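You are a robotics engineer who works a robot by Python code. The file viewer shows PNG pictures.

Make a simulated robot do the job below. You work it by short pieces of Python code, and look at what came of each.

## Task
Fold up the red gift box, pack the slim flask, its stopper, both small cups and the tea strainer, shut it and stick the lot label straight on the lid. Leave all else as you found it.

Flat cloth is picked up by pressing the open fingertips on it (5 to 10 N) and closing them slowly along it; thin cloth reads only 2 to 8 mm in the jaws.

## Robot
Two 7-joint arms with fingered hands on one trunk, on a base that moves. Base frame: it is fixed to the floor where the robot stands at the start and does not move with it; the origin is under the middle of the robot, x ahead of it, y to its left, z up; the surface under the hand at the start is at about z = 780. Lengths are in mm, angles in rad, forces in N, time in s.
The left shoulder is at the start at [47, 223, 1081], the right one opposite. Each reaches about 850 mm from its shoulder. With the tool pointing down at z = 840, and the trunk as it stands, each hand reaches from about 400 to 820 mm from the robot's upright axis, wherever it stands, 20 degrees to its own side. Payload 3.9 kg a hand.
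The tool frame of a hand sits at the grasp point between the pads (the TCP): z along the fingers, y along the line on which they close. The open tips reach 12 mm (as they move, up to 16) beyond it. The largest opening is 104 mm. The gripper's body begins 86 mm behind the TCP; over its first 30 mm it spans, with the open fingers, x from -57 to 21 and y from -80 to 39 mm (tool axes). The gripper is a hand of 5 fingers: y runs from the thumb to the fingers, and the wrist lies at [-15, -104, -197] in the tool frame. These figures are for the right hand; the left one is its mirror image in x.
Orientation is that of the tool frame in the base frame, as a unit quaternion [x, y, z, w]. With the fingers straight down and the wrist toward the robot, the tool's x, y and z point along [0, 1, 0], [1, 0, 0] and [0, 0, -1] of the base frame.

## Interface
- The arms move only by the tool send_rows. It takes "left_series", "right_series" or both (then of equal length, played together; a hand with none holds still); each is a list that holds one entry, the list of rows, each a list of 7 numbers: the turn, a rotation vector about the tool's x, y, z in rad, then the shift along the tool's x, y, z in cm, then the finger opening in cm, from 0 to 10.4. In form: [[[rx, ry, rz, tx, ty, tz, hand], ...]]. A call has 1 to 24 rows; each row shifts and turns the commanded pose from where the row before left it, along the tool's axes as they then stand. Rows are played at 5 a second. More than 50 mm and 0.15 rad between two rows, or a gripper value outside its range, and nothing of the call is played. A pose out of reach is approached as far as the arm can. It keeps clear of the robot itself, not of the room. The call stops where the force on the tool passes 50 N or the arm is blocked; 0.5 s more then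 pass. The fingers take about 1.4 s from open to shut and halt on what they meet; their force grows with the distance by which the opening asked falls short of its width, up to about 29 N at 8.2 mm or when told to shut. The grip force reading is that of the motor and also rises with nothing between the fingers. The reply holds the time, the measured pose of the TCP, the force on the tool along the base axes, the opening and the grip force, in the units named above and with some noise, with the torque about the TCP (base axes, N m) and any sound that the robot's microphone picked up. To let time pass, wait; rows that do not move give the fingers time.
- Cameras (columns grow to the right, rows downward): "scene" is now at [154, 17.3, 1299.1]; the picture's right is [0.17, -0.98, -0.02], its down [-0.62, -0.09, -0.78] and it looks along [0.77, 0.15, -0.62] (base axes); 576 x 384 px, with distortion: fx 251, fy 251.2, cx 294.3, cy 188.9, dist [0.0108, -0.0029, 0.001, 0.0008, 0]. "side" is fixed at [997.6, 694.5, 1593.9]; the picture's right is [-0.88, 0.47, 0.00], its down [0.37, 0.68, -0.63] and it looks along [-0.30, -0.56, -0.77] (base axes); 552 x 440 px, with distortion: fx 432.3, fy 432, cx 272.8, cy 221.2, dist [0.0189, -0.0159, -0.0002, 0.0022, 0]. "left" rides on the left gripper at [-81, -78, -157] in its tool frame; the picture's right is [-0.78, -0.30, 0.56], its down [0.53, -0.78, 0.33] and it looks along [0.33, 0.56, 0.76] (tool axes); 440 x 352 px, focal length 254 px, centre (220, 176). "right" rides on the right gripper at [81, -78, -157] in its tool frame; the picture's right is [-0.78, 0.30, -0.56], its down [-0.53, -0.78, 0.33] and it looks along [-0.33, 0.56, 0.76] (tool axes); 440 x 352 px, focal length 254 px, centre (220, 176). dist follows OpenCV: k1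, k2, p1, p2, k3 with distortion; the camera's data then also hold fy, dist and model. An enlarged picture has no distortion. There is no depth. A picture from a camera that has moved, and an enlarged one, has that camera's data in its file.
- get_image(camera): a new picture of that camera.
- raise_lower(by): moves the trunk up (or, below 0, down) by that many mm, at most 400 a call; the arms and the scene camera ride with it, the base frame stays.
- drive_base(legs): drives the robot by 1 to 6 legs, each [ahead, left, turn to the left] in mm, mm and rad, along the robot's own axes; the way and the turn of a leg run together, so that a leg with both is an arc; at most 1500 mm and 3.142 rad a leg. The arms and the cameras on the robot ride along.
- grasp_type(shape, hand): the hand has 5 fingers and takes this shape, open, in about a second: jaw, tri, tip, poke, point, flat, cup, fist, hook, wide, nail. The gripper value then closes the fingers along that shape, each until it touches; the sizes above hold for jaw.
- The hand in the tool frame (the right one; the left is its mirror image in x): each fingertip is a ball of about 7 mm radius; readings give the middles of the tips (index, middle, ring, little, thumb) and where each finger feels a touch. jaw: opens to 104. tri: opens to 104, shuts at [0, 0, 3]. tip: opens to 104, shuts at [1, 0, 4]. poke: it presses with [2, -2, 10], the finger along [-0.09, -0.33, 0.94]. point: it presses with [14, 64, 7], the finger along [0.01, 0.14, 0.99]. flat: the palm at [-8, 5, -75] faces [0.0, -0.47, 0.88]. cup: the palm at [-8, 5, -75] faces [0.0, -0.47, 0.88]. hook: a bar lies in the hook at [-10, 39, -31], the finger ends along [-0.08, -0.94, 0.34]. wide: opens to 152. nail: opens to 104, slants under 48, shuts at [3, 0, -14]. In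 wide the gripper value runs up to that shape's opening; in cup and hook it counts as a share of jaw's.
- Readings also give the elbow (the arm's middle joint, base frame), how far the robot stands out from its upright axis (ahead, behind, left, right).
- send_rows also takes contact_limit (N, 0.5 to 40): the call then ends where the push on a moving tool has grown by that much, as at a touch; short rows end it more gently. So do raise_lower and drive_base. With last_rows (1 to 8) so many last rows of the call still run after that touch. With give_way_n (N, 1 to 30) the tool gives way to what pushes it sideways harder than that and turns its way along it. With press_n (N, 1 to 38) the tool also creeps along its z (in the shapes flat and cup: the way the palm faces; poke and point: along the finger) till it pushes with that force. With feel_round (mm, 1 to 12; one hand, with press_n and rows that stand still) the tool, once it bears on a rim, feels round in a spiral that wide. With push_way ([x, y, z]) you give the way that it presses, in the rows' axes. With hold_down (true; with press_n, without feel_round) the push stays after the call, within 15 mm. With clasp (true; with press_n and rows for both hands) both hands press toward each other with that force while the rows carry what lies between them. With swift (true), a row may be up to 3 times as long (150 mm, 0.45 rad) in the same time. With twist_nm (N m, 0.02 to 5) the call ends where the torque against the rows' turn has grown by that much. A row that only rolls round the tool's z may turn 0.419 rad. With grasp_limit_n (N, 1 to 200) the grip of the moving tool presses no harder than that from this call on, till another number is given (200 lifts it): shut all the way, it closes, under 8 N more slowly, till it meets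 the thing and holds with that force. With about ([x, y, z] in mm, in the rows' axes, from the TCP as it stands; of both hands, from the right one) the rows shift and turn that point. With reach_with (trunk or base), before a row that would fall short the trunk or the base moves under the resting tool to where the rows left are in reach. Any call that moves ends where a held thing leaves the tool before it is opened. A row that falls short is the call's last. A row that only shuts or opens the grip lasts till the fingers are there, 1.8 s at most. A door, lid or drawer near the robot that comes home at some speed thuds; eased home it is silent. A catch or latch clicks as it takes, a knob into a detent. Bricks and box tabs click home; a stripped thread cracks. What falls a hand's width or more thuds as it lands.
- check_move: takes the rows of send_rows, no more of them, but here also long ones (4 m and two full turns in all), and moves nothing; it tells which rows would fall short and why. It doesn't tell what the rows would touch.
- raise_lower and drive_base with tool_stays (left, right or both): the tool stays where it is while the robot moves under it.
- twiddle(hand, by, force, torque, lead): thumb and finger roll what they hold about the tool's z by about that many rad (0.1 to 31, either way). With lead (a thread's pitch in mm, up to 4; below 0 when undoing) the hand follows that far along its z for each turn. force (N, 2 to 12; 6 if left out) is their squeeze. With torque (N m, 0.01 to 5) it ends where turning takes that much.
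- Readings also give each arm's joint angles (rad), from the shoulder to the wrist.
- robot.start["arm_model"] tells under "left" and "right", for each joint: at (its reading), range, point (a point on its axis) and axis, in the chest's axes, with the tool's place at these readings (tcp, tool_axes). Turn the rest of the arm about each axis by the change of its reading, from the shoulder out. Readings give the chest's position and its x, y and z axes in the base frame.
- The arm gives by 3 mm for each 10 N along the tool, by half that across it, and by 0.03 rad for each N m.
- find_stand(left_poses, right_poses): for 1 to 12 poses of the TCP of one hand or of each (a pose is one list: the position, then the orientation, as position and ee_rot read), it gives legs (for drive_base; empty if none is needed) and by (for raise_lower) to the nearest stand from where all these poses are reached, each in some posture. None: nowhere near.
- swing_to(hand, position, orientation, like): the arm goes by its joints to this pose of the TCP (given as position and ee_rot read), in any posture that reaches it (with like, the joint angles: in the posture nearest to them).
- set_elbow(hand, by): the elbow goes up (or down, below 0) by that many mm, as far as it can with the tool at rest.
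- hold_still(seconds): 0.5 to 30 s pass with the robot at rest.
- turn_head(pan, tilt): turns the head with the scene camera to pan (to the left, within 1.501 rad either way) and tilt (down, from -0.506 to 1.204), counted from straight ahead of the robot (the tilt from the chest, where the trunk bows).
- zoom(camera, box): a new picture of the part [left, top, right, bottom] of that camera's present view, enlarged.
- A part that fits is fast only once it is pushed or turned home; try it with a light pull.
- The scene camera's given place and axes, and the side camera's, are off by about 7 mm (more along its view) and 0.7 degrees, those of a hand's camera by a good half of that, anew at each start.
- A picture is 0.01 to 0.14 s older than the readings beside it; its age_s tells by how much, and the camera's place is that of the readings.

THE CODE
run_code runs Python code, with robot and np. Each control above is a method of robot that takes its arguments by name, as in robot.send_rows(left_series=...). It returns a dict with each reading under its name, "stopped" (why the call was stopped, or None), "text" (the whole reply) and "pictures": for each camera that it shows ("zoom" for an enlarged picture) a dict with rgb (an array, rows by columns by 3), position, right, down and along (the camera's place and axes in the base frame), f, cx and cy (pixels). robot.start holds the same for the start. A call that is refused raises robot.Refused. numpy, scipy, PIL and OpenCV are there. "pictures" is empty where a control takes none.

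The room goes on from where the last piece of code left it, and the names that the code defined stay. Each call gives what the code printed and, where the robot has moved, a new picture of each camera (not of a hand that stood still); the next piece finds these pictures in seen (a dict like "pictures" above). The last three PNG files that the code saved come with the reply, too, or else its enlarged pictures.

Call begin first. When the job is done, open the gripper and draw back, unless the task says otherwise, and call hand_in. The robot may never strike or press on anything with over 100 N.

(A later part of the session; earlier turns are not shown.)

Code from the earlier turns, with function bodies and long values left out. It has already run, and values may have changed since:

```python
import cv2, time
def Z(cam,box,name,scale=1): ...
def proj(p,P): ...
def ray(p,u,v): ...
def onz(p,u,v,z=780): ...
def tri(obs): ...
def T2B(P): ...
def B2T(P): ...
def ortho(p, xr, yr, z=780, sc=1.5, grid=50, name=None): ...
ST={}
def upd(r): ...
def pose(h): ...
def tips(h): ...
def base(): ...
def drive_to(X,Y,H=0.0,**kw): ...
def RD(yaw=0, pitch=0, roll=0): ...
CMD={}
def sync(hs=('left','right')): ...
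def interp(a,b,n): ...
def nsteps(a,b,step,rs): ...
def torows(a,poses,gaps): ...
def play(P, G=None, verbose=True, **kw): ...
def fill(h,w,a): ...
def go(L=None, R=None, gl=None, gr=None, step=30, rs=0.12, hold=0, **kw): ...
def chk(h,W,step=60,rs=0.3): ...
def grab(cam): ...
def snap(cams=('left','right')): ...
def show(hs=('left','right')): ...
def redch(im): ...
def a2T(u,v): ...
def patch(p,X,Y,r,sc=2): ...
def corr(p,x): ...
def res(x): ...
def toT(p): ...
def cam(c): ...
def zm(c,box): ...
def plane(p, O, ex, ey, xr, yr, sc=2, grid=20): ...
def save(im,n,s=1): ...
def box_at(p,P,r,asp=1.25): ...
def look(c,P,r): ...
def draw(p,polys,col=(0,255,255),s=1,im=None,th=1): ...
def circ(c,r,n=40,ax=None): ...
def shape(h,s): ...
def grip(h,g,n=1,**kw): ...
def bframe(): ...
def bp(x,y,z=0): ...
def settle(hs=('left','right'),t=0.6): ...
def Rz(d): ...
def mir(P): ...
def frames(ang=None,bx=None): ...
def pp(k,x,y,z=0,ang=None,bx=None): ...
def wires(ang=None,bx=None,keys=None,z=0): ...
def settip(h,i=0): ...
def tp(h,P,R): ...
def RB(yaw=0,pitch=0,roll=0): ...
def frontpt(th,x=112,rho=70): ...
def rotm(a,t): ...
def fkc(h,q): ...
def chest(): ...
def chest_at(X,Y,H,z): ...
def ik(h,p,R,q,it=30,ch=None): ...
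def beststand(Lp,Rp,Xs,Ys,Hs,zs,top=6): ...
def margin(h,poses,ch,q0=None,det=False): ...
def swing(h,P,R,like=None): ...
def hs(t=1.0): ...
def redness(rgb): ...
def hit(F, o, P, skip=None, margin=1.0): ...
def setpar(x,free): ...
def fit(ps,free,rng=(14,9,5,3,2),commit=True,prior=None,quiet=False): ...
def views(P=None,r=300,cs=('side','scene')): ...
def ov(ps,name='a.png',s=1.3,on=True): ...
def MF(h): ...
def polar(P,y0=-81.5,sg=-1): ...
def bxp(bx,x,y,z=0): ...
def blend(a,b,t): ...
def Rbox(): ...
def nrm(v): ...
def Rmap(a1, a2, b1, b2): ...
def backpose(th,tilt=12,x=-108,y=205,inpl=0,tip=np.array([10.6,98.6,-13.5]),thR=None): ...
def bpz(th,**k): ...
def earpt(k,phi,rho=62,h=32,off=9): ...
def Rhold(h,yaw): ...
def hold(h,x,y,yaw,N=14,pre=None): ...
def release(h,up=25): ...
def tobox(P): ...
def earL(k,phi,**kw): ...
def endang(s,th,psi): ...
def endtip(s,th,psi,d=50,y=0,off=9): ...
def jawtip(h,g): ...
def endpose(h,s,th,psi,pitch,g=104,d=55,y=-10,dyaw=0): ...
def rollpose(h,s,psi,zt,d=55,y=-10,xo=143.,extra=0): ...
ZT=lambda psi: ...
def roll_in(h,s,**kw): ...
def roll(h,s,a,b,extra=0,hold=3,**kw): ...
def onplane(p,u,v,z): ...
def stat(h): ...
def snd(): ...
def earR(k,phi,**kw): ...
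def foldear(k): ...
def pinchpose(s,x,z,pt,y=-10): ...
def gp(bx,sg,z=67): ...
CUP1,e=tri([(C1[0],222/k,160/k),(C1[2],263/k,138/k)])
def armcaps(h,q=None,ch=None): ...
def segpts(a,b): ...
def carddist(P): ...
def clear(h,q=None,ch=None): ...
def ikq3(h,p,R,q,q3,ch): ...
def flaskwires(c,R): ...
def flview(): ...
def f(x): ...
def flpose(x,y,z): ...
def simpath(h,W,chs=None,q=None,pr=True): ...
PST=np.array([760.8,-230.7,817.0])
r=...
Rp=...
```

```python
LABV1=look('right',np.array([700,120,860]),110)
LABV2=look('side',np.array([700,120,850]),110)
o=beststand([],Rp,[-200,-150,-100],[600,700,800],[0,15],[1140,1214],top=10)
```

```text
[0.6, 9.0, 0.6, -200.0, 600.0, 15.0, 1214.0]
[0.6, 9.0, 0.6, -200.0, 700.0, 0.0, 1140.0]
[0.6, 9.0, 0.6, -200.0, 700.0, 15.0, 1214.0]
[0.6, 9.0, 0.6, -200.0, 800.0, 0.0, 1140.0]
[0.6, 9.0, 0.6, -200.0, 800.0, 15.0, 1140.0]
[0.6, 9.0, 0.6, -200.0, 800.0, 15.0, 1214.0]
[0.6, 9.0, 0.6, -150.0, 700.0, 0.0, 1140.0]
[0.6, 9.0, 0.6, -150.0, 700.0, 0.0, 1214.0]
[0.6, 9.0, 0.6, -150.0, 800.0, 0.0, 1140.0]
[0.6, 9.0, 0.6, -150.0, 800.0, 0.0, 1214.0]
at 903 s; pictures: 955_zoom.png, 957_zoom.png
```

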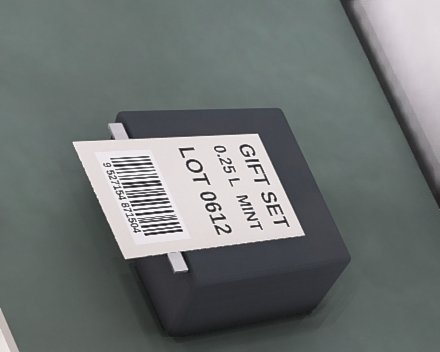

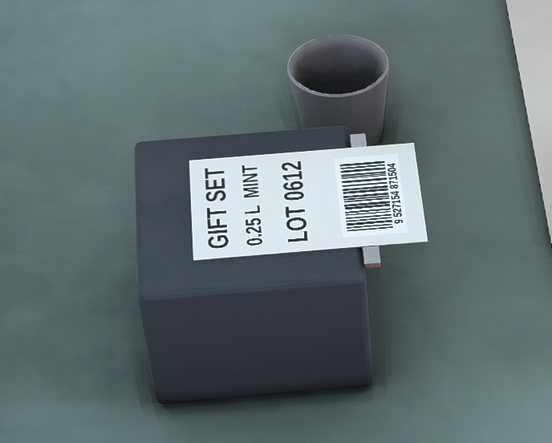

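```python
cs={'farR':((305.5,236),(189.7,160)),'farL':((258,134),(193,261)),'nearL':((72.5,141),(427.5,241)),'nearR':((122.5,259),(414.5,142.5))}
LABC={}
for k,(a,b_) in cs.items():
    try: LABC[k]=tri([(LABV1,*a),(LABV2,*b_)]); print(k,LABC[k])
    except Exception as e: print('ERR',e)
```

```text
farR (array([740.4,  74.5, 856.5]), [np.float64(0.11144356012831735), np.float64(0.11144356012783399)])
farL (array([740.5, 151.2, 856.1]), [np.float64(0.35955074514367935), np.float64(0.3595507451436989)])
nearL (array([626.1, 151. , 856.8]), [np.float64(0.4478006114543675), np.float64(0.4478006114541122)])
nearR (array([625.5,  74.7, 856.6]), [np.float64(0.8553083481447188), np.float64(0.8553083481446476)])
at 903 s; pictures: none, as the robot has not moved
```

```python
LAB0={k:v[0] for k,v in LABC.items()}
drive_to(0,250,0.0)
drive_to(-160,720,0.0)
settle(); show()
upd(robot.turn_head(pan=-0.2,tilt=0.85))
views()
```

```text
base [ -3.3 254.9   0. ] None
base [-164.2  729.6    0. ] None
L p [ 255.1  986.5 1161.1] y [1.0, 0.01, 0.01] z [0.01, -0.0, -1.0] F [ 0.3  0.6 -2. ] gap 0.0 gf 0.1 elb [  39. 1217. 1179.] q [1.33, 0.99, -0.7, 2.15, 1.21, -1.86, 0.91]
R p [ 280.7  486.5 1164.1] y [1.0, 0.01, 0.01] z [0.01, 0.0, -1.0] F [ 0.   0.  -0.5] gap 19.9 gf 8.2 elb [  59.  250. 1185.] q [1.38, 0.94, -0.78, 2.08, 1.18, -1.82, 0.89]
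  >> None ['left_mean force: [-0.01, -0.08, 0.35]', 'right_mean force: [0.19, 0.24, -0.4]', 'right_touch: [[6.2, 11.3, 4.8], [-6.0, 12.2, 4.4], -, -, [0.0, -15.5, 4.2]]']
at 913 s; pictures: scene, right, left, side, 963_zoom.png, 965_zoom.png
```

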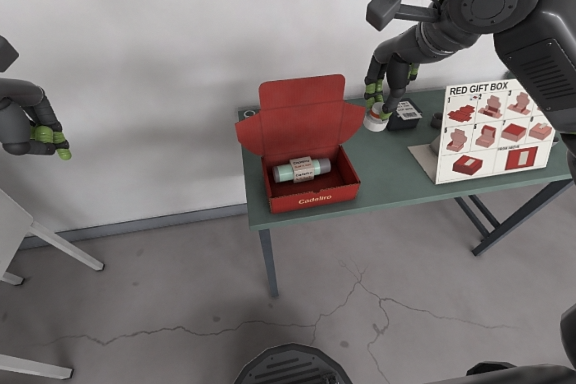

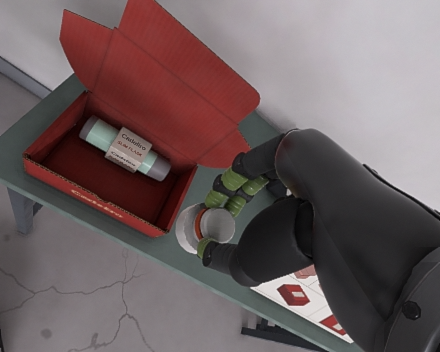

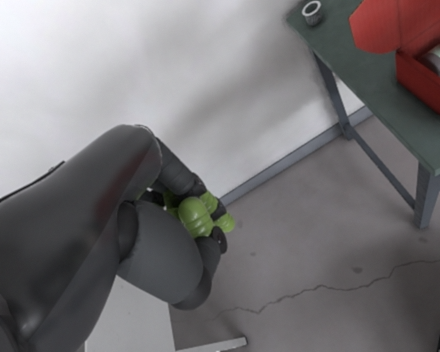

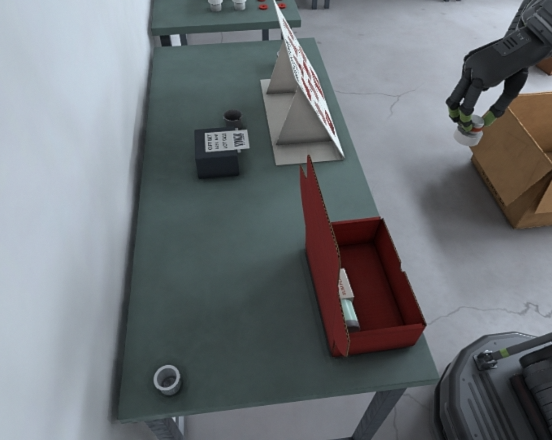

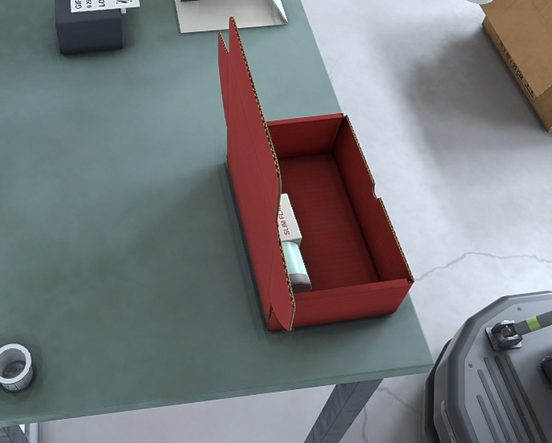

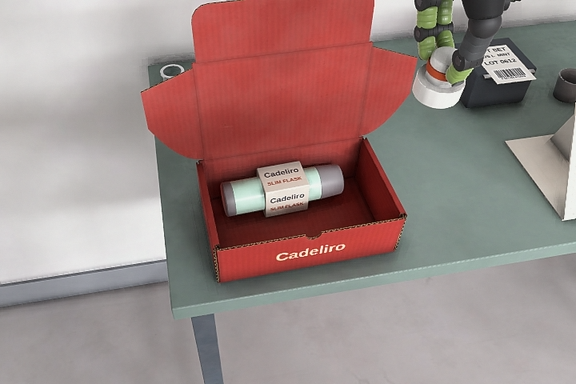

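```python
W=[(bp(-40,-70,330),RB(0)),(bp(-91,-30,200),RB(0))]
r=chk('right',W+[(bp(-91,-30,35),RB(0))])
r=go(R=W,step=30,hold=2)
settle(['right'])
r=go(R=[(bp(-91,-30,135),RB(0))],step=20,hold=2)
print(tobox(pose('right')[0])); print(np.array([tobox(t) for t in tips('right')]).round(1))
ps=[look('side',bp(-50,0,80),200),cam('right')]
ov(ps)
```

```text
right every row is in reach
right fingertips at the last pose, as now bent (base frame): [[631.0, 462.0, 815.0], [627.0, 444.0, 815.0], [602.0, 436.0, 885.0], [596.0, 426.0, 890.0], [595.0, 465.0, 816.0]]
R p [404.3 648.8 985.5] y [1.0, 0.02, 0.0] z [0.0, -0.0, -1.0] F [-0.2 -0.1 -0.9] gap 20.7 gf 8.1 elb [ 141.  381. 1114.] q [1.22, 0.45, -1.16, 1.63, 0.69, -1.48, 1.0]
  >> None ['left_mean force: [0.12, -0.27, -0.06]', 'right_mean force: [-0.12, 0.16, -0.17]', 'right_touch: [[7.0, 11.7, 4.6], [-5.8, 13.1, 4.4], -, -, [0.3, -16.4, 2.9]]']
R p [408.5 651.7 919.4] y [1.0, 0.02, 0.0] z [0.0, -0.0, -1.0] F [ 0.  -0.3  0.3] gap 20.2 gf 8.0 elb [ 130.  387. 1083.] q [1.12, 0.43, -1.2, 1.56, 0.6, -1.36, 1.02]
  >> None ['left_mean force: [-0.06, -0.1, -0.08]', 'right_mean force: [0.17, 0.38, -0.45]', 'right_touch: [[7.3, 11.0, 5.0], [-5.5, 13.6, 4.0], -, -, [-0.2, -16.2, 4.5]]']
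[-92.  -27.9 134.5]
[[-100.9  -13.5  130.6]
 [ -83.1  -11.6  130.7]
 [ -66.7  -32.7  200.5]
 [ -56.5  -33.9  205.9]
 [ -92.   -49.5  131.2]]
at 918 s; pictures: scene, right, side, a.png
```

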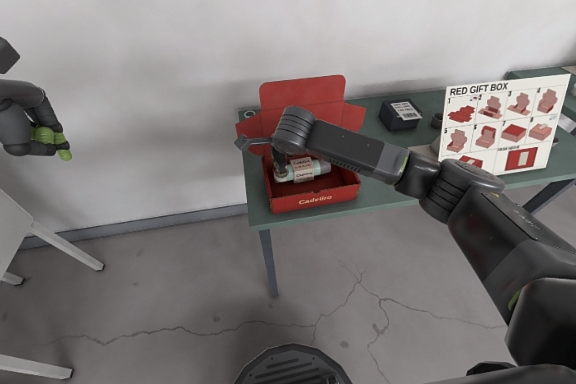

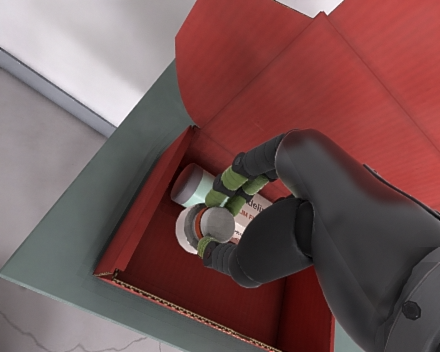

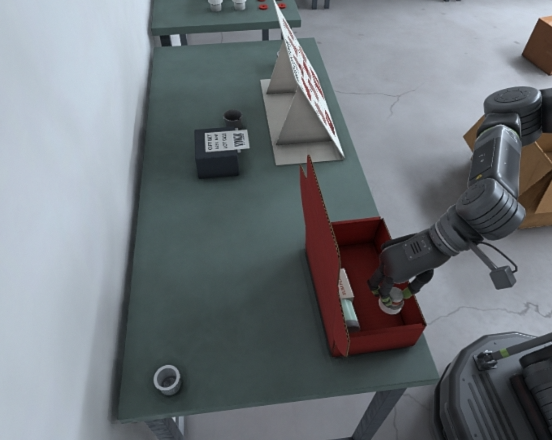

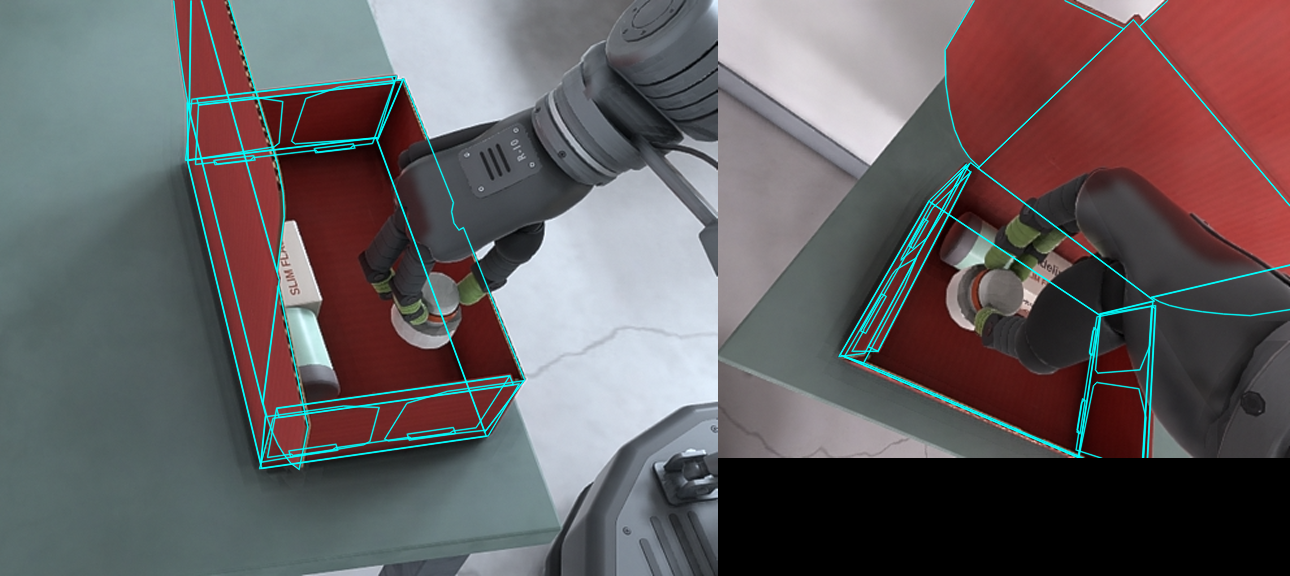

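```python
r=go(R=[(bp(-89,-28,50),RB(0))],step=10,hold=1,contact_limit=3)
if not r['stopped']:
    r=go(R=[(bp(-89,-28,32),RB(0))],step=2,hold=2,contact_limit=1.5)
print(tobox(pose('right')[0]))
p=look('side',bp(-60,-20,60),130)
```

```text
R p [408.8 650.  835.5] y [1.0, 0.02, 0.0] z [0.0, 0.0, -1.0] F [ 0.9 -0.2  0.4] gap 20.2 gf 8.0 elb [ 116.  395. 1050.] q [1.0, 0.4, -1.26, 1.44, 0.49, -1.18, 1.05]
  >> None ['right_touch: [[7.2, 10.6, 5.3], [-5.7, 12.9, 4.4], -, -, [0.2, -15.5, 4.1]]']
R p [411.3 651.4 823.5] y [1.0, 0.02, 0.0] z [0.0, -0.0, -1.0] F [-0.4  0.9  1.4] gap 21.6 gf 8.1 elb [ 111.  401. 1042.] q [0.99, 0.39, -1.26, 1.41, 0.47, -1.16, 1.05]
  >> stopped in row 8 (right hand): the force on the tool changed by as much as was asked; the commanded pose now lies on the row's line, as far along as the tool got ['right_touch: [[5.7, 10.1, 3.8], [-6.1, 13.0, 4.1], -, -, [1.0, -16.5, 4.4]]', "stopped in row 8 (right hand): the force on the tool changed by as much as was asked; the commanded pose now lies on the row's line, as far along as the tool got"]
[-91.6 -25.1  38.6]
at 925 s; pictures: scene, right, side, 978_zoom.png
```

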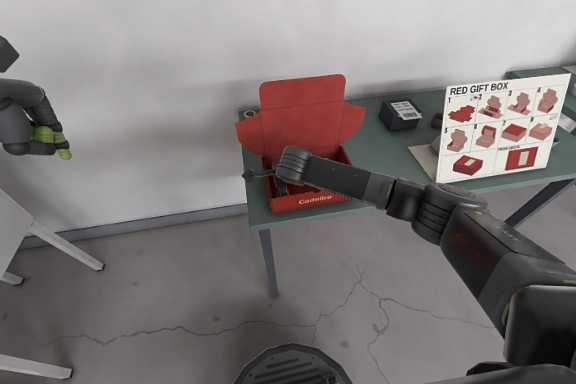

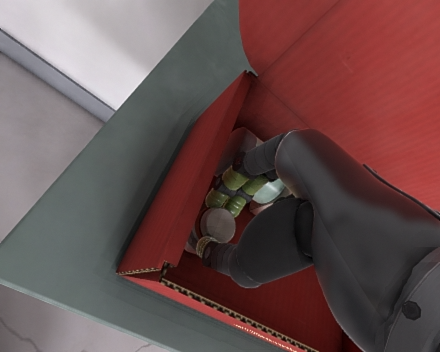

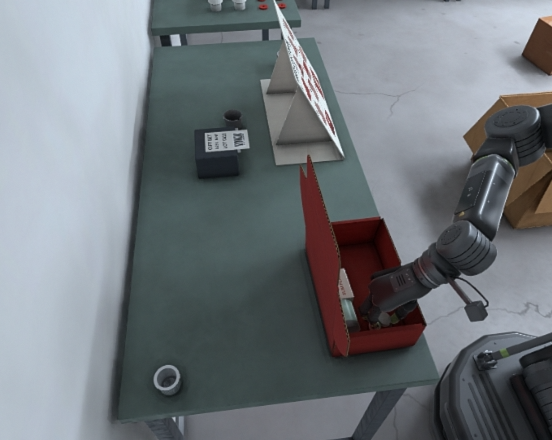

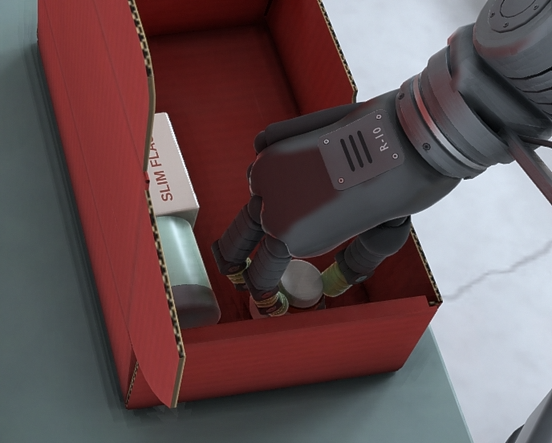

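```python
settle(['right']); print(MF('right'))
p0=pose('right')[0]
r=go(R=[(p0+[0,0,-2],RB(0))],step=1,hold=4)
print(tobox(pose('right')[0]))
```

```text
[0.2, -0.0, 0.8]
R p [410.4 651.4 821.9] y [1.0, 0.02, 0.0] z [0.0, 0.0, -1.0] F [-0.5 -0.2  3.5] gap 21.6 gf 7.2 elb [ 112.  403. 1046.] q [0.99, 0.39, -1.26, 1.4, 0.47, -1.16, 1.04]
  >> None ['left_mean force: [0.12, -0.22, -0.05]', 'right_mean force: [-0.36, 0.36, 3.27]', 'right_touch: [[5.8, 11.2, 4.1], [-5.7, 13.0, 4.0], -, -, [0.1, -15.0, 5.3]]']
[-91.6 -25.9  37. ]
at 927 s; pictures: scene, side
```

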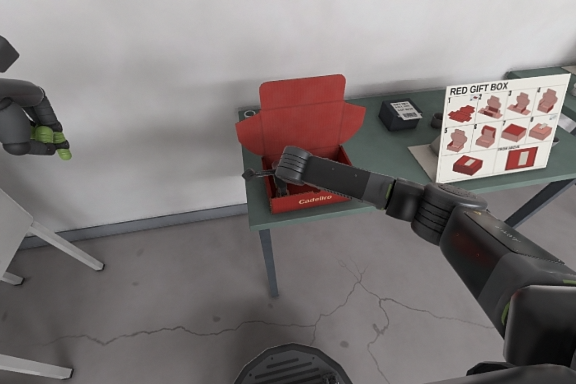

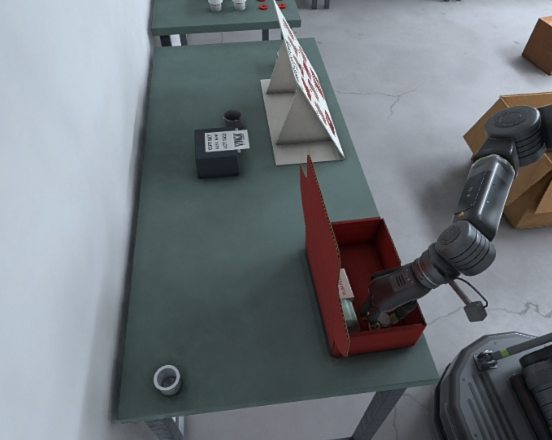

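```python
r=go(R=[(CMD['right'][0]+[0,0,0.7],RB(0))],step=1)
r=grip('right',40,n=3)
r=go(R=[(bp(-90,-28,150),RB(0))],step=12,contact_limit=4)
r=go(R=[(bp(-20,-90,300),RB(0))],step=30)
views(bp(0,0,50),170)
```

```text
R p [410.7 651.  822.1] y [1.0, 0.02, -0.0] z [-0.0, 0.0, -1.0] F [0.1 0.6 1.1] gap 21.6 gf 8.3 elb [ 110.  400. 1040.] q [0.99, 0.39, -1.26, 1.4, 0.48, -1.16, 1.04]
  >> None ['right_touch: [[6.3, 11.7, 4.1], [-6.2, 13.4, 4.4], -, -, [-0.4, -16.3, 5.1]]']
R p [410.9 650.7 821.6] y [1.0, 0.02, 0.0] z [0.0, 0.0, -1.0] F [ 0.6  0.3 -0.2] gap 38.5 gf 0.1 elb [ 113.  400. 1042.] q [0.99, 0.39, -1.26, 1.4, 0.47, -1.16, 1.04]
  >> None ['left_mean force: [0.03, -0.01, 0.04]', 'right_mean force: [-0.08, 0.24, 0.69]']
R p [411.2 649.7 933.7] y [1.0, 0.02, 0.0] z [0.0, 0.0, -1.0] F [0.4 0.1 0.2] gap 38.5 gf 0.0 elb [ 130.  382. 1090.] q [1.14, 0.44, -1.18, 1.57, 0.62, -1.39, 1.0]
R p [ 346.8  577.8 1085.4] y [1.0, 0.02, -0.0] z [-0.0, 0.0, -1.0] F [-0.  -0.8  0.8] gap 38.5 gf 0.0 elb [ 115.  319. 1155.] q [1.31, 0.66, -0.98, 1.9, 0.91, -1.7, 0.96]
at 936 s; pictures: scene, right, side, 988_zoom.png, 990_zoom.png
```

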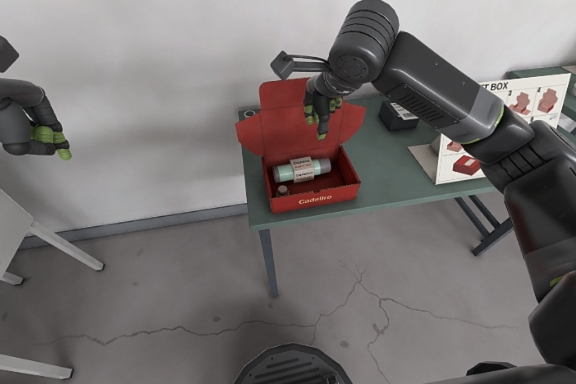

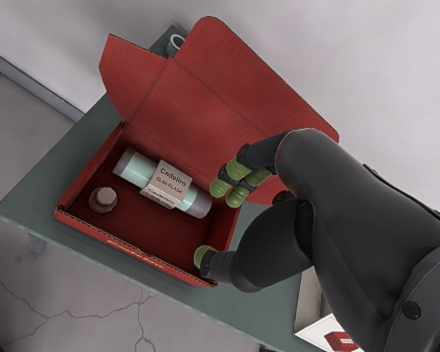

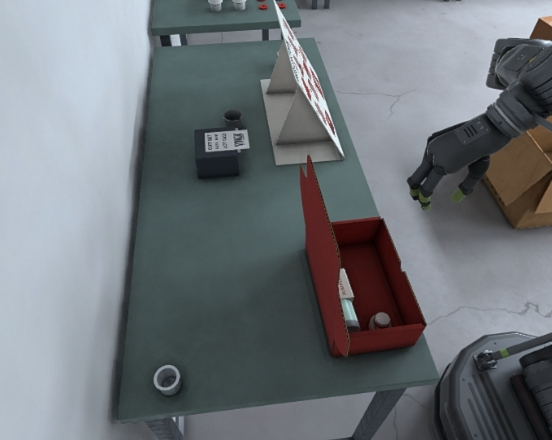

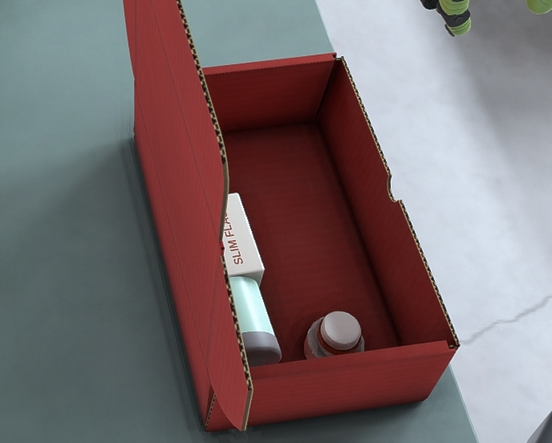

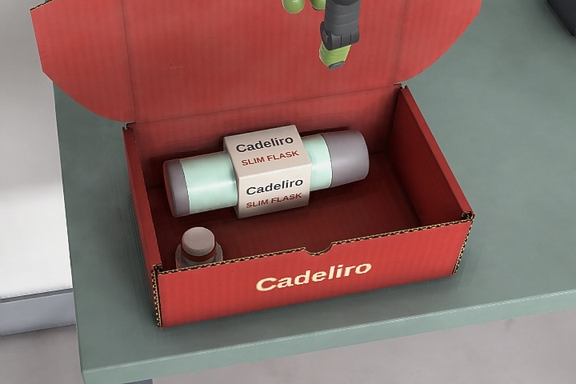

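```python
def rel(x,y,z):
    X,Y,H=base(); return np.array([X+x*np.cos(H)-y*np.sin(H),Y+x*np.sin(H)+y*np.cos(H),z])
def relR(yaw=0,pitch=0,roll=0): return RD(np.degrees(base()[2])+yaw,pitch,roll)
def legs_to(pts,**kw):
    for X,Y,H in pts:
        drive_to(X,Y,np.radians(H),**kw)
        if ST['stopped']: break
    settle()
r=go(R=[(rel(445,-243,1165),relR())],gr=80,step=30)
legs_to([(0,250,0)])
legs_to([(0,250,38),(65,-262,38)])
upd(robot.turn_head(pan=-0.3,tilt=0.8)); show()
b=base()
for z in (1214,1160,1110,1060):
  for yaw in (80,95,110):
    print(z,yaw)
    W=[(np.array([720,-150,1140]),RD(60)),(np.array([720,-100,1000]),RD(yaw)),(np.array([660,-38.4,900]),RD(yaw)),(np.array([660,-38.4,812]),RD(yaw))]
    q,o=simpath('right',W,[chest()]+[chest_at(*b,z)]*3,pr=False); print([(round(e),round(m,2),min(w.values()),min(w,key=w.get)) for e,m,w in o])
```

```text
R p [ 284.2  484.6 1163.8] y [1.0, 0.0, -0.0] z [-0.0, 0.01, -1.0] F [-0.2 -0.1  0.3] gap 82.0 gf 0.0 elb [  61.  248. 1194.] q [1.4, 0.94, -0.82, 2.06, 1.18, -1.8, 0.9]
base [  4.4 231.6   0. ] None
base [  1.4 253.    0.7] None
base [  64.5 -255.4    0.7] None
L p [ 234.9  201.1 1161.6] y [0.78, 0.63, 0.0] z [0.0, 0.0, -1.0] F [0.7 0.3 0.1] gap 0.0 gf 0.0 elb [ -79.  250. 1179.] q [1.32, 0.99, -0.7, 2.16, 1.2, -1.85, 0.92]
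R p [ 566.4 -174.6 1164.3] y [0.78, 0.62, -0.0] z [-0.0, -0.0, -1.0] F [-0.2  0.2  0. ] gap 82.0 gf 0.0 elb [ 537. -496. 1194.] q [1.4, 0.94, -0.82, 2.06, 1.18, -1.8, 0.9]
1214 80
[(0, np.float64(0.75), 172, 'hand'), (0, np.float64(0.91), 127, 'fore'), (0, np.float64(1.08), 24, 'cam'), (0, np.float64(0.99), 5, 'fore')]
1214 95
[(0, np.float64(0.75), 172, 'hand'), (0, np.float64(0.76), 121, 'fore'), (0, np.float64(0.97), 41, 'fore'), (0, np.float64(0.86), -1, 'fore')]
1214 110
[(0, np.float64(0.75), 172, 'hand'), (0, np.float64(0.59), 106, 'upper'), (0, np.float64(0.79), 34, 'fore'), (0, np.float64(0.6), -18, 'fore')]
1160 80
[(0, np.float64(0.75), 172, 'hand'), (0, np.float64(0.84), 121, 'fore'), (0, np.float64(1.05), 24, 'cam'), (0, np.float64(1.09), 23, 'fore')]
1160 95
[(0, np.float64(0.75), 172, 'hand'), (0, np.float64(0.71), 114, 'fore'), (0, np.float64(0.92), 43, 'cam'), (0, np.float64(1.03), 25, 'fore')]
1160 110
[(0, np.float64(0.75), 172, 'hand'), (0, np.float64(0.55), 95, 'upper'), (0, np.float64(0.76), 38, 'fore'), (0, np.float64(0.84), 15, 'fore')]
1110 80
[(0, np.float64(0.75), 172, 'hand'), (0, np.float64(0.77), 114, 'fore'), (0, np.float64(0.98), 24, 'cam'), (0, np.float64(1.11), 26, 'cam')]
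1110 95
[(0, np.float64(0.75), 172, 'hand'), (0, np.float64(0.65), 102, 'upper'), (0, np.float64(0.87), 43, 'cam'), (0, np.float64(0.99), 42, 'fore')]
1110 110
[(0, np.float64(0.75), 172, 'hand'), (0, np.float64(0.5), 81, 'upper'), (0, np.float64(0.72), 44, 'fore'), (0, np.float64(0.81), 39, 'fore')]
1060 80
[(0, np.float64(0.75), 172, 'hand'), (0, np.float64(0.7), 103, 'upper'), (0, np.float64(0.9), 24, 'cam'), (0, np.float64(0.98), 26, 'cam')]
1060 95
[(0, np.float64(0.75), 172, 'hand'), (0, np.float64(0.59), 88, 'upper'), (0, np.float64(0.82), 43, 'cam'), (0, np.float64(0.94), 45, 'cam')]
1060 110
[(0, np.float64(0.75), 172, 'hand'), (0, np.float64(0.44), 67, 'upper'), (0, np.float64(0.68), 56, 'fore'), (0, np.float64(0.79), 56, 'fore')]
at 950 s; pictures: scene, right, left, side
```

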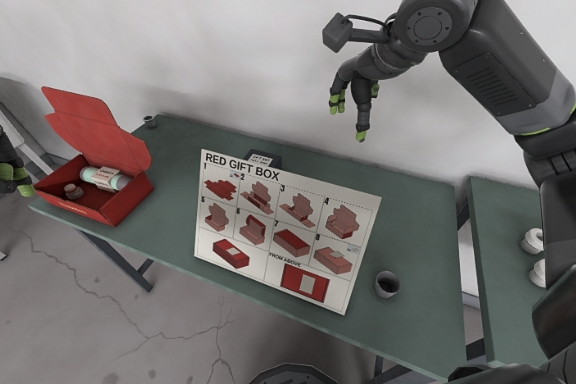

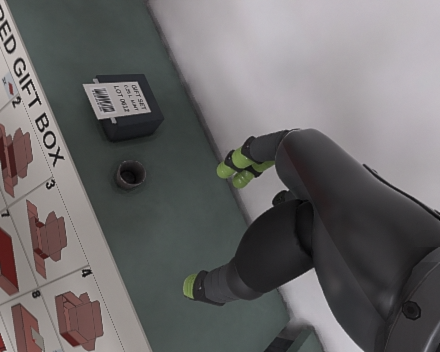

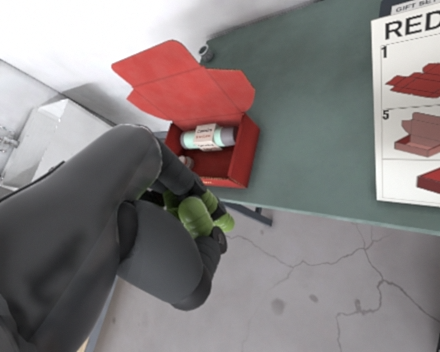

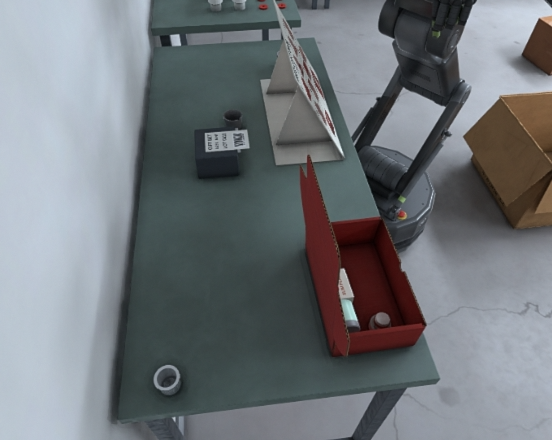

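```python
r=go(R=[(np.array([730,-170,1150]),RD(60)),(np.array([745,-130,1090]),RD(85))],step=30)
print(clear('right'))
upd(robot.raise_lower(by=-135)); settle(); show(); print(chest()[0],clear('right'),clear('left'))
W=[(np.array([720,-80,930]),RD(102)),(np.array([662,-40,880]),RD(102)),(np.array([660,-38.4,812]),RD(102))]
simpath('right',W)
r=chk('right',W)
```

```text
R p [ 744.8 -129.2 1088.4] y [0.08, 1.0, -0.0] z [0.0, -0.0, -1.0] F [ 0.7 -0.4  0.5] gap 82.0 gf 0.1 elb [ 540. -423. 1172.] q [1.36, 0.7, -0.78, 1.01, 1.44, -1.48, -0.63]
{'upper': 135, 'fore': 146, 'wrist': 271, 'hand': 225, 'cam': 219}
L p [ 235.5  200.6 1026.7] y [0.78, 0.63, 0.0] z [0.0, -0.0, -1.0] F [-0.5 -0.1  0. ] gap 0.0 gf 0.0 elb [ -47.  271. 1022.] q [1.35, 0.95, -0.51, 2.26, 1.24, -2.0, 0.95]
R p [ 745.3 -131.   955.1] y [0.09, 1.0, 0.0] z [0.0, 0.0, -1.0] F [0.8 0.2 0.3] gap 82.0 gf 0.1 elb [ 559. -402.  990.] q [1.3, 0.67, -0.43, 1.22, 1.24, -1.66, -0.56]
  >> None ['left_mean force: [-0.07, 0.01, 0.02]', 'right_mean force: [-0.04, 0.03, -0.18]']
[  74.  -253.  1080.6] {'upper': 68, 'fore': 76, 'wrist': 183, 'hand': 191, 'cam': 128} {'upper': 424, 'fore': 367, 'wrist': 356, 'hand': 249, 'cam': 301}
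[720. -80. 930.] err 0.0 mj 0.57 elb [ 568. -400. 1041.] {'upper': 63, 'fore': 70, 'wrist': 179, 'hand': 171, 'cam': 119}
[662. -40. 880.] err 0.0 mj 0.74 elb [ 565. -404. 1016.] {'upper': 66, 'fore': 50, 'wrist': 105, 'hand': 123, 'cam': 55}
[660. -38. 812.] err 0.0 mj 0.86 elb [ 558. -406.  986.] {'upper': 68, 'fore': 53, 'wrist': 100, 'hand': 129, 'cam': 65}
right every row is in reach
right fingertips at the last pose, as now bent (base frame): [[600.0, -226.0, 808.0], [618.0, -229.0, 808.0], [625.0, -285.0, 868.0], [636.0, -289.0, 874.0], [594.0, -321.0, 809.0]]
at 955 s; pictures: scene, right, left, side
```

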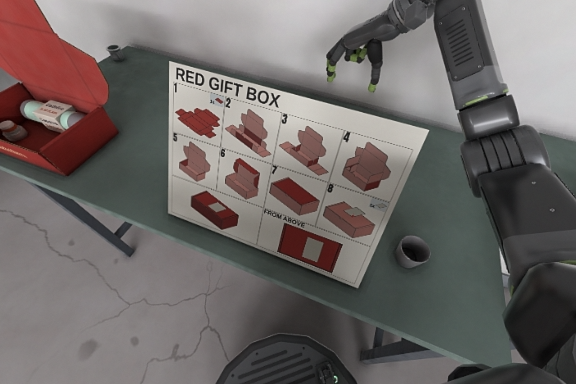

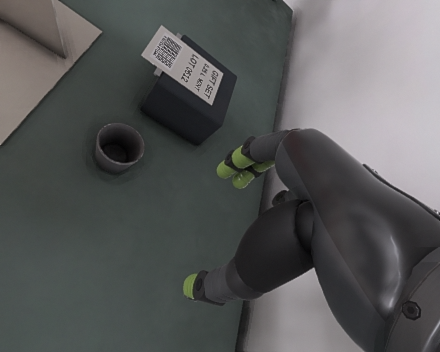

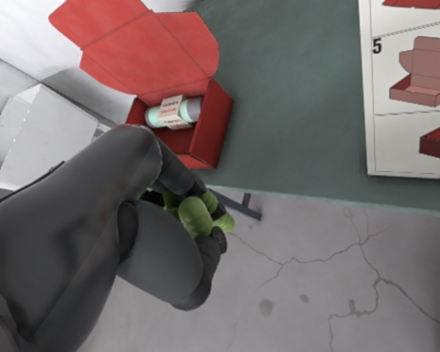

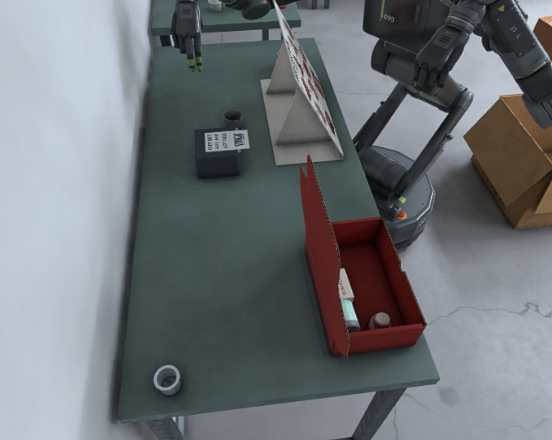

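```python
r=go(R=[(np.array([720,-80,920]),RD(100))],gr=76,step=20); print(clear('right'))
if min(clear('right').values())>40:
    r=go(R=[(np.array([690,-55,885]),RD(100))],step=15); print(clear('right'))
if min(clear('right').values())>35:
    r=go(R=[(np.array([660,-38.4,865]),RD(100))],step=12,hold=2); print(clear('right'))
settle(['right'])
p=look('right',CUP1,70); p2=look('side',CUP1,80)
```

```text
R p [718.6 -75.8 920. ] y [-0.18, 0.98, -0.0] z [-0.0, -0.0, -1.0] F [-0.6 -0.  -0.6] gap 73.6 gf 0.1 elb [ 554. -366.  983.] q [1.31, 0.55, -0.48, 1.1, 1.28, -1.66, -0.78]
{'upper': 32, 'fore': 48, 'wrist': 171, 'hand': 170, 'cam': 112}
at 957 s; pictures: scene, right, side, 1008_zoom.png, 1010_zoom.png
```

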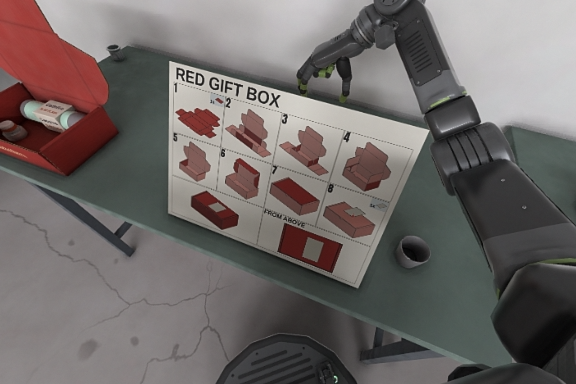

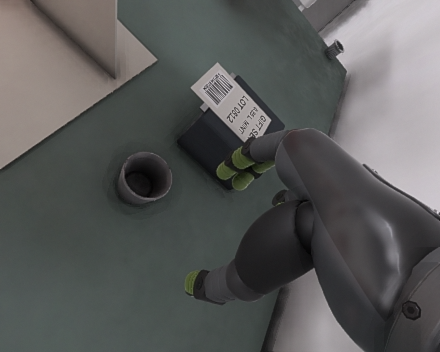

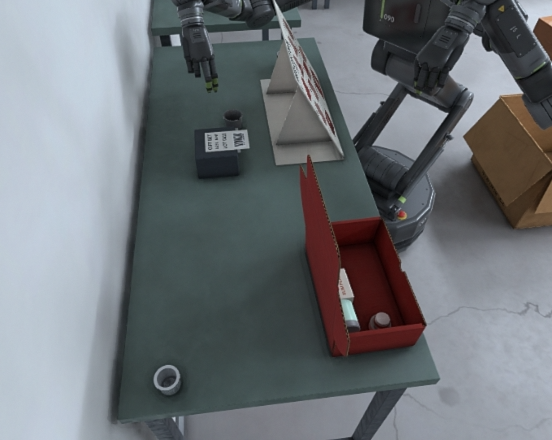

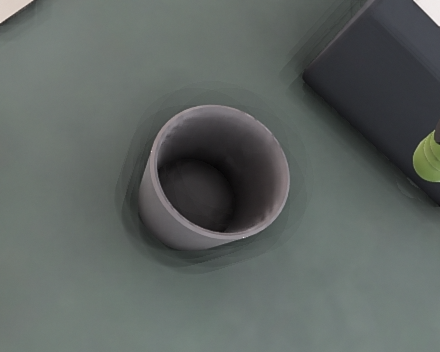

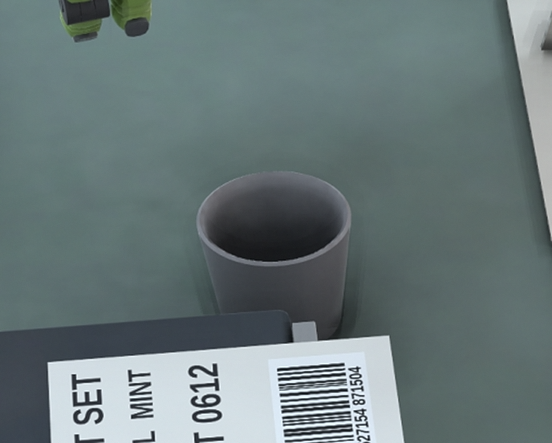

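```python
upd(robot.set_elbow(hand='right',by=70)); settle(['right']); show(['right']); print(clear('right'))
if min(clear('right').values())>45:
    r=go(R=[(np.array([690,-55,885]),RD(97))],step=15); print(clear('right'))
```

```text
R p [720.  -76.7 919.4] y [-0.17, 0.98, -0.0] z [-0.0, -0.0, -1.0] F [ 0.7 -0.2  0.2] gap 76.7 gf 0.0 elb [ 572. -412. 1051.] q [1.59, 0.75, -1.18, 1.1, 1.79, -1.34, -0.77]
  >> None ['left_mean force: [0.0, -0.05, -0.33]', 'right_mean force: [0.11, 0.01, 0.0]']
{'upper': 73, 'fore': 76, 'wrist': 171, 'hand': 170, 'cam': 112}
R p [688.8 -56.  886.4] y [-0.12, 0.99, 0.0] z [-0.0, 0.0, -1.0] F [ 0.1  0.  -0.1] gap 76.7 gf 0.0 elb [ 566. -418. 1037.] q [1.51, 0.77, -1.2, 1.26, 1.72, -1.21, -0.61]
{'upper': 79, 'fore': 65, 'wrist': 125, 'hand': 144, 'cam': 74}
at 960 s; pictures: scene, right, side
```

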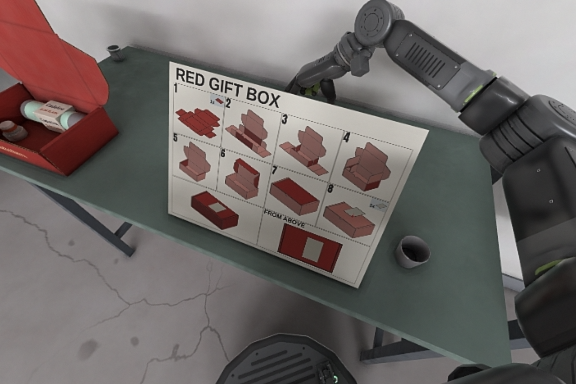

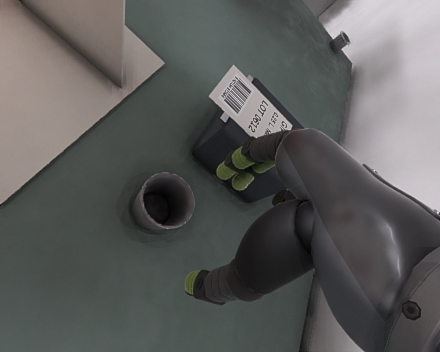

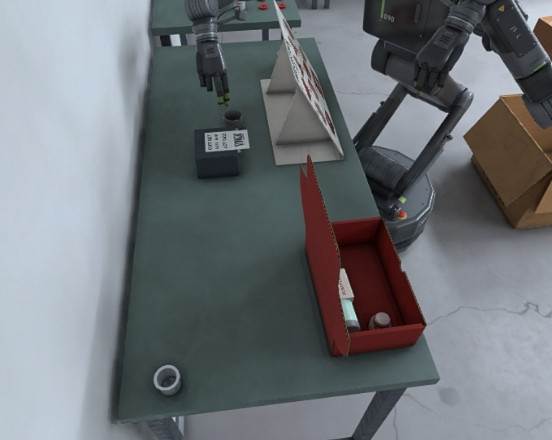

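```python
r=go(R=[(np.array([660,-38.4,852]),RD(97))],step=12,hold=2); print(clear('right'))
settle(['right'])
p=look('right',CUP1,70); p2=look('side',CUP1,80)
a=draw(p,[circ(CUP1,28)]); b_=draw(p2,[circ(CUP1,28)])
save(np.hstack([np.pad(a,((0,b_.shape[0]-a.shape[0]),(0,0),(0,0))),b_]),'a.png',1.2)
```

```text
R p [659.9 -39.6 851.9] y [-0.12, 0.99, 0.0] z [-0.0, 0.0, -1.0] F [-0.7  0.1 -1.5] gap 76.7 gf 0.2 elb [ 567. -422. 1021.] q [1.47, 0.77, -1.25, 1.37, 1.68, -1.11, -0.52]
  >> None ['left_mean force: [-0.11, -0.01, 0.22]', 'right_mean force: [-0.32, 0.44, 0.15]']
{'upper': 80, 'fore': 52, 'wrist': 87, 'hand': 118, 'cam': 51}
at 962 s; pictures: scene, right, side, a.png
```

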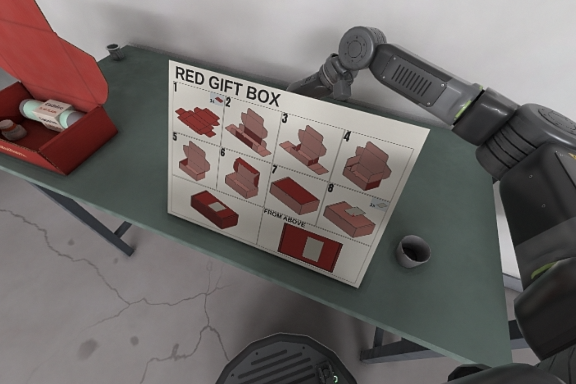

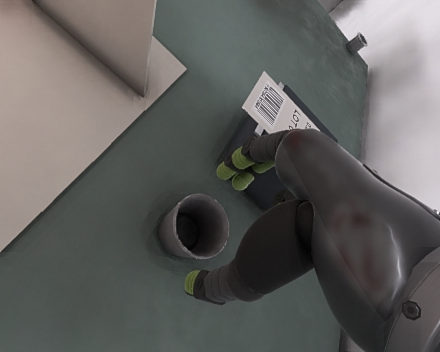

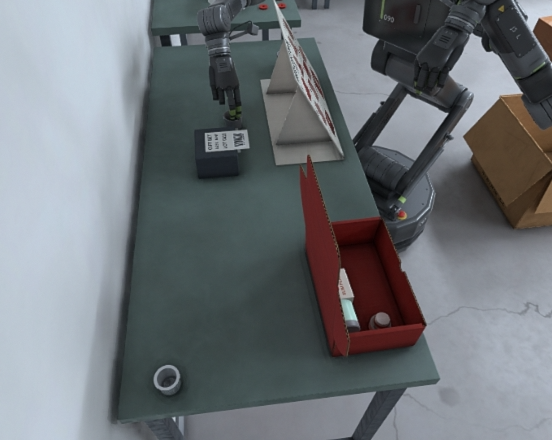

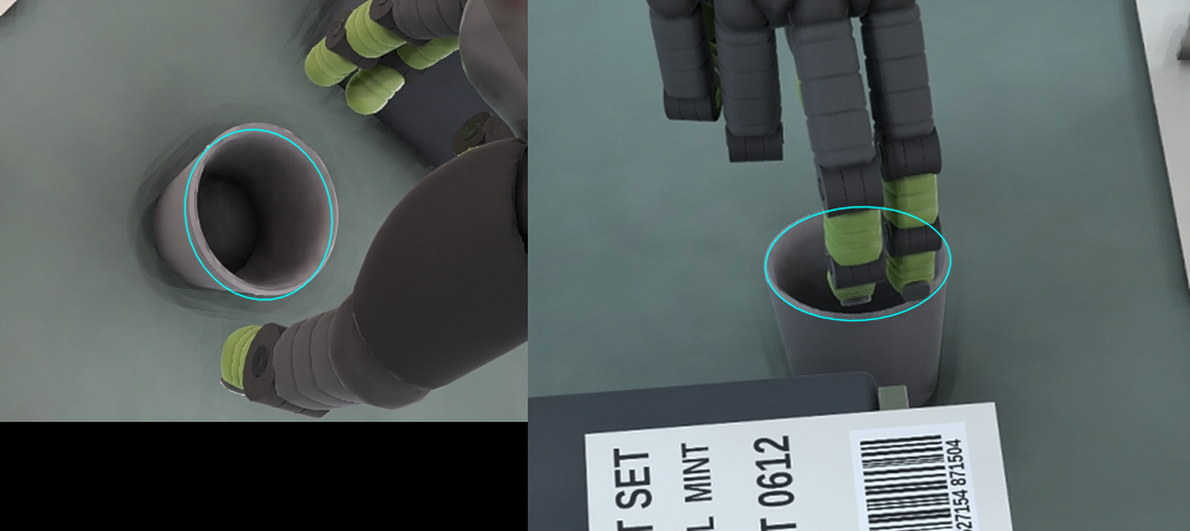

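```python
PC1=np.array([661,-36.5,815.0])
r=go(R=[(PC1,RD(97))],step=10,hold=1,contact_limit=3); print(clear('right'))
if not r['stopped']:
    r=grip('right',0,n=3,grasp_limit_n=8)
    print(ST['right_fingertips'])
    r=go(R=[(PC1+[0,0,25],RD(97))],step=8,hold=3)
    p=look('side',PC1+[0,0,20],80)
```

```text
R p [659.2 -36.5 814.8] y [-0.12, 0.99, 0.0] z [0.0, 0.01, -1.0] F [-0.3 -0.6  0.6] gap 76.7 gf 0.1 elb [ 562. -419. 1002.] q [1.4, 0.76, -1.25, 1.35, 1.65, -1.04, -0.56]
{'upper': 78, 'fore': 56, 'wrist': 89, 'hand': 122, 'cam': 70}
R p [659.3 -36.5 815. ] y [-0.12, 0.99, 0.0] z [0.01, 0.0, -1.0] F [-0.   0.3  0. ] gap 45.4 gf 7.9 elb [ 562. -419. 1002.] q [1.4, 0.76, -1.25, 1.35, 1.65, -1.04, -0.56]
  >> None ['left_mean force: [-0.03, 0.04, -0.06]', 'right_mean force: [0.1, -0.04, 0.2]', 'right_touch: [[6.7, 22.4, 4.7], [-8.1, 23.7, 3.6], -, -, [-1.3, -27.4, 2.3]]']
[[9.9, 28.3, 3.8], [-8.7, 28.6, 4.6], [-25.1, -6.5, -56.6], [-35.8, -7.7, -63.3], [0.1, -33.1, 3.8]]
R p [663.5 -35.4 842.2] y [-0.12, 0.99, 0.0] z [0.01, 0.0, -1.0] F [-0.1  0.9 -0.2] gap 43.4 gf 7.9 elb [ 566. -414. 1010.] q [1.44, 0.75, -1.23, 1.35, 1.66, -1.09, -0.54]
  >> None ['left_mean force: [-0.19, -0.04, -0.42]', 'right_mean force: [0.16, -0.03, -0.29]', 'right_touch: [[7.1, 23.1, 4.2], [-8.2, 22.8, 3.5], -, -, [-0.3, -27.7, 3.1]]']
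at 968 s; pictures: scene, right, side, 1027_zoom.png
```

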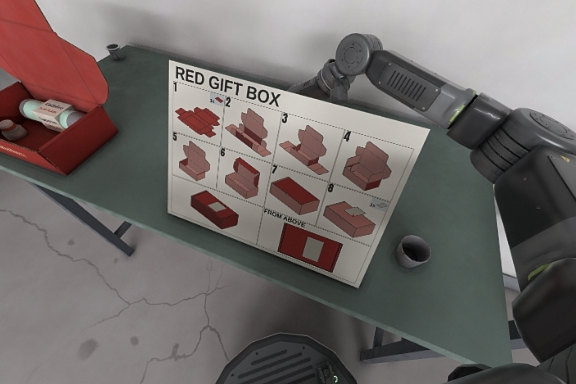

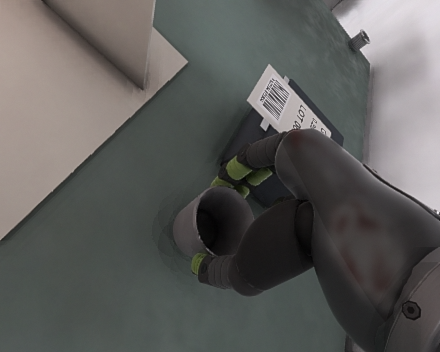

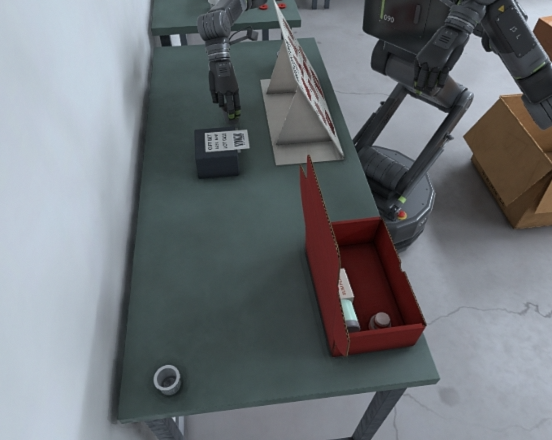

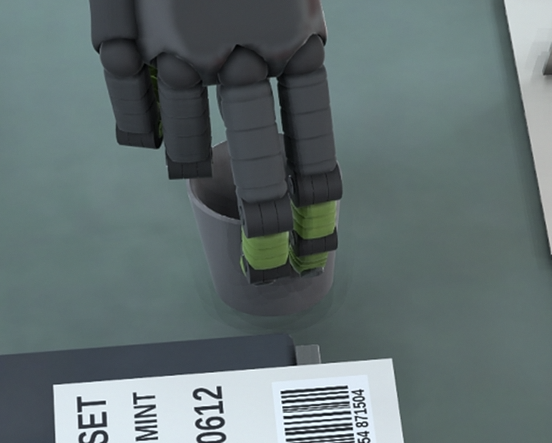

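```python
r=go(R=[(np.array([690,-55,885]),RD(97))],step=12); print(clear('right'))
r=go(R=[(np.array([740,-110,935]),RD(85))],step=15,hold=3); print(clear('right'))
settle(['right'])
def cupw(c,Rc=np.eye(3),r1=28,r0=23,h=41.5):
    return [c+circ([0,0,0],r1)@Rc.T, c+circ([0,0,-h],r0)@Rc.T]
def showcup(h='right',dz=8.5,cs=('right','side'),r=70):
    P,R=pose(h); c=P+R@[0,-2,-dz]; ims=[]
    for k in cs:
        p=look(k,P,r); a=draw(p,cupw(c)); ims.append(cv2.resize(a,(550,440)))
    save(np.hstack(ims),'a.png',1.2)
showcup()
```

```text
R p [689.9 -56.4 884.6] y [-0.12, 0.99, 0.0] z [0.01, 0.0, -1.0] F [0.6 0.  0.2] gap 43.4 gf 8.1 elb [ 567. -420. 1036.] q [1.52, 0.78, -1.22, 1.27, 1.73, -1.19, -0.61]
  >> None ['right_touch: [[7.7, 22.5, 4.1], [-7.2, 22.9, 3.1], -, -, [-0.3, -27.7, 2.8]]']
{'upper': 81, 'fore': 66, 'wrist': 124, 'hand': 145, 'cam': 74}
R p [ 741.5 -112.3  935.8] y [0.09, 1.0, -0.0] z [0.01, -0.0, -1.0] F [-0.3 -1.4  0.2] gap 43.6 gf 8.2 elb [ 567. -452. 1056.] q [1.6, 0.87, -1.18, 1.22, 1.7, -1.26, -0.51]
  >> None ['left_mean force: [-0.1, -0.08, 0.1]', 'right_mean force: [0.37, -0.14, -0.44]', 'right_touch: [[7.0, 22.7, 3.7], [-7.9, 22.3, 3.3], -, -, [0.5, -26.8, 2.5]]']
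{'upper': 105, 'fore': 101, 'wrist': 169, 'hand': 186, 'cam': 116}
at 972 s; pictures: scene, right, side, a.png
```

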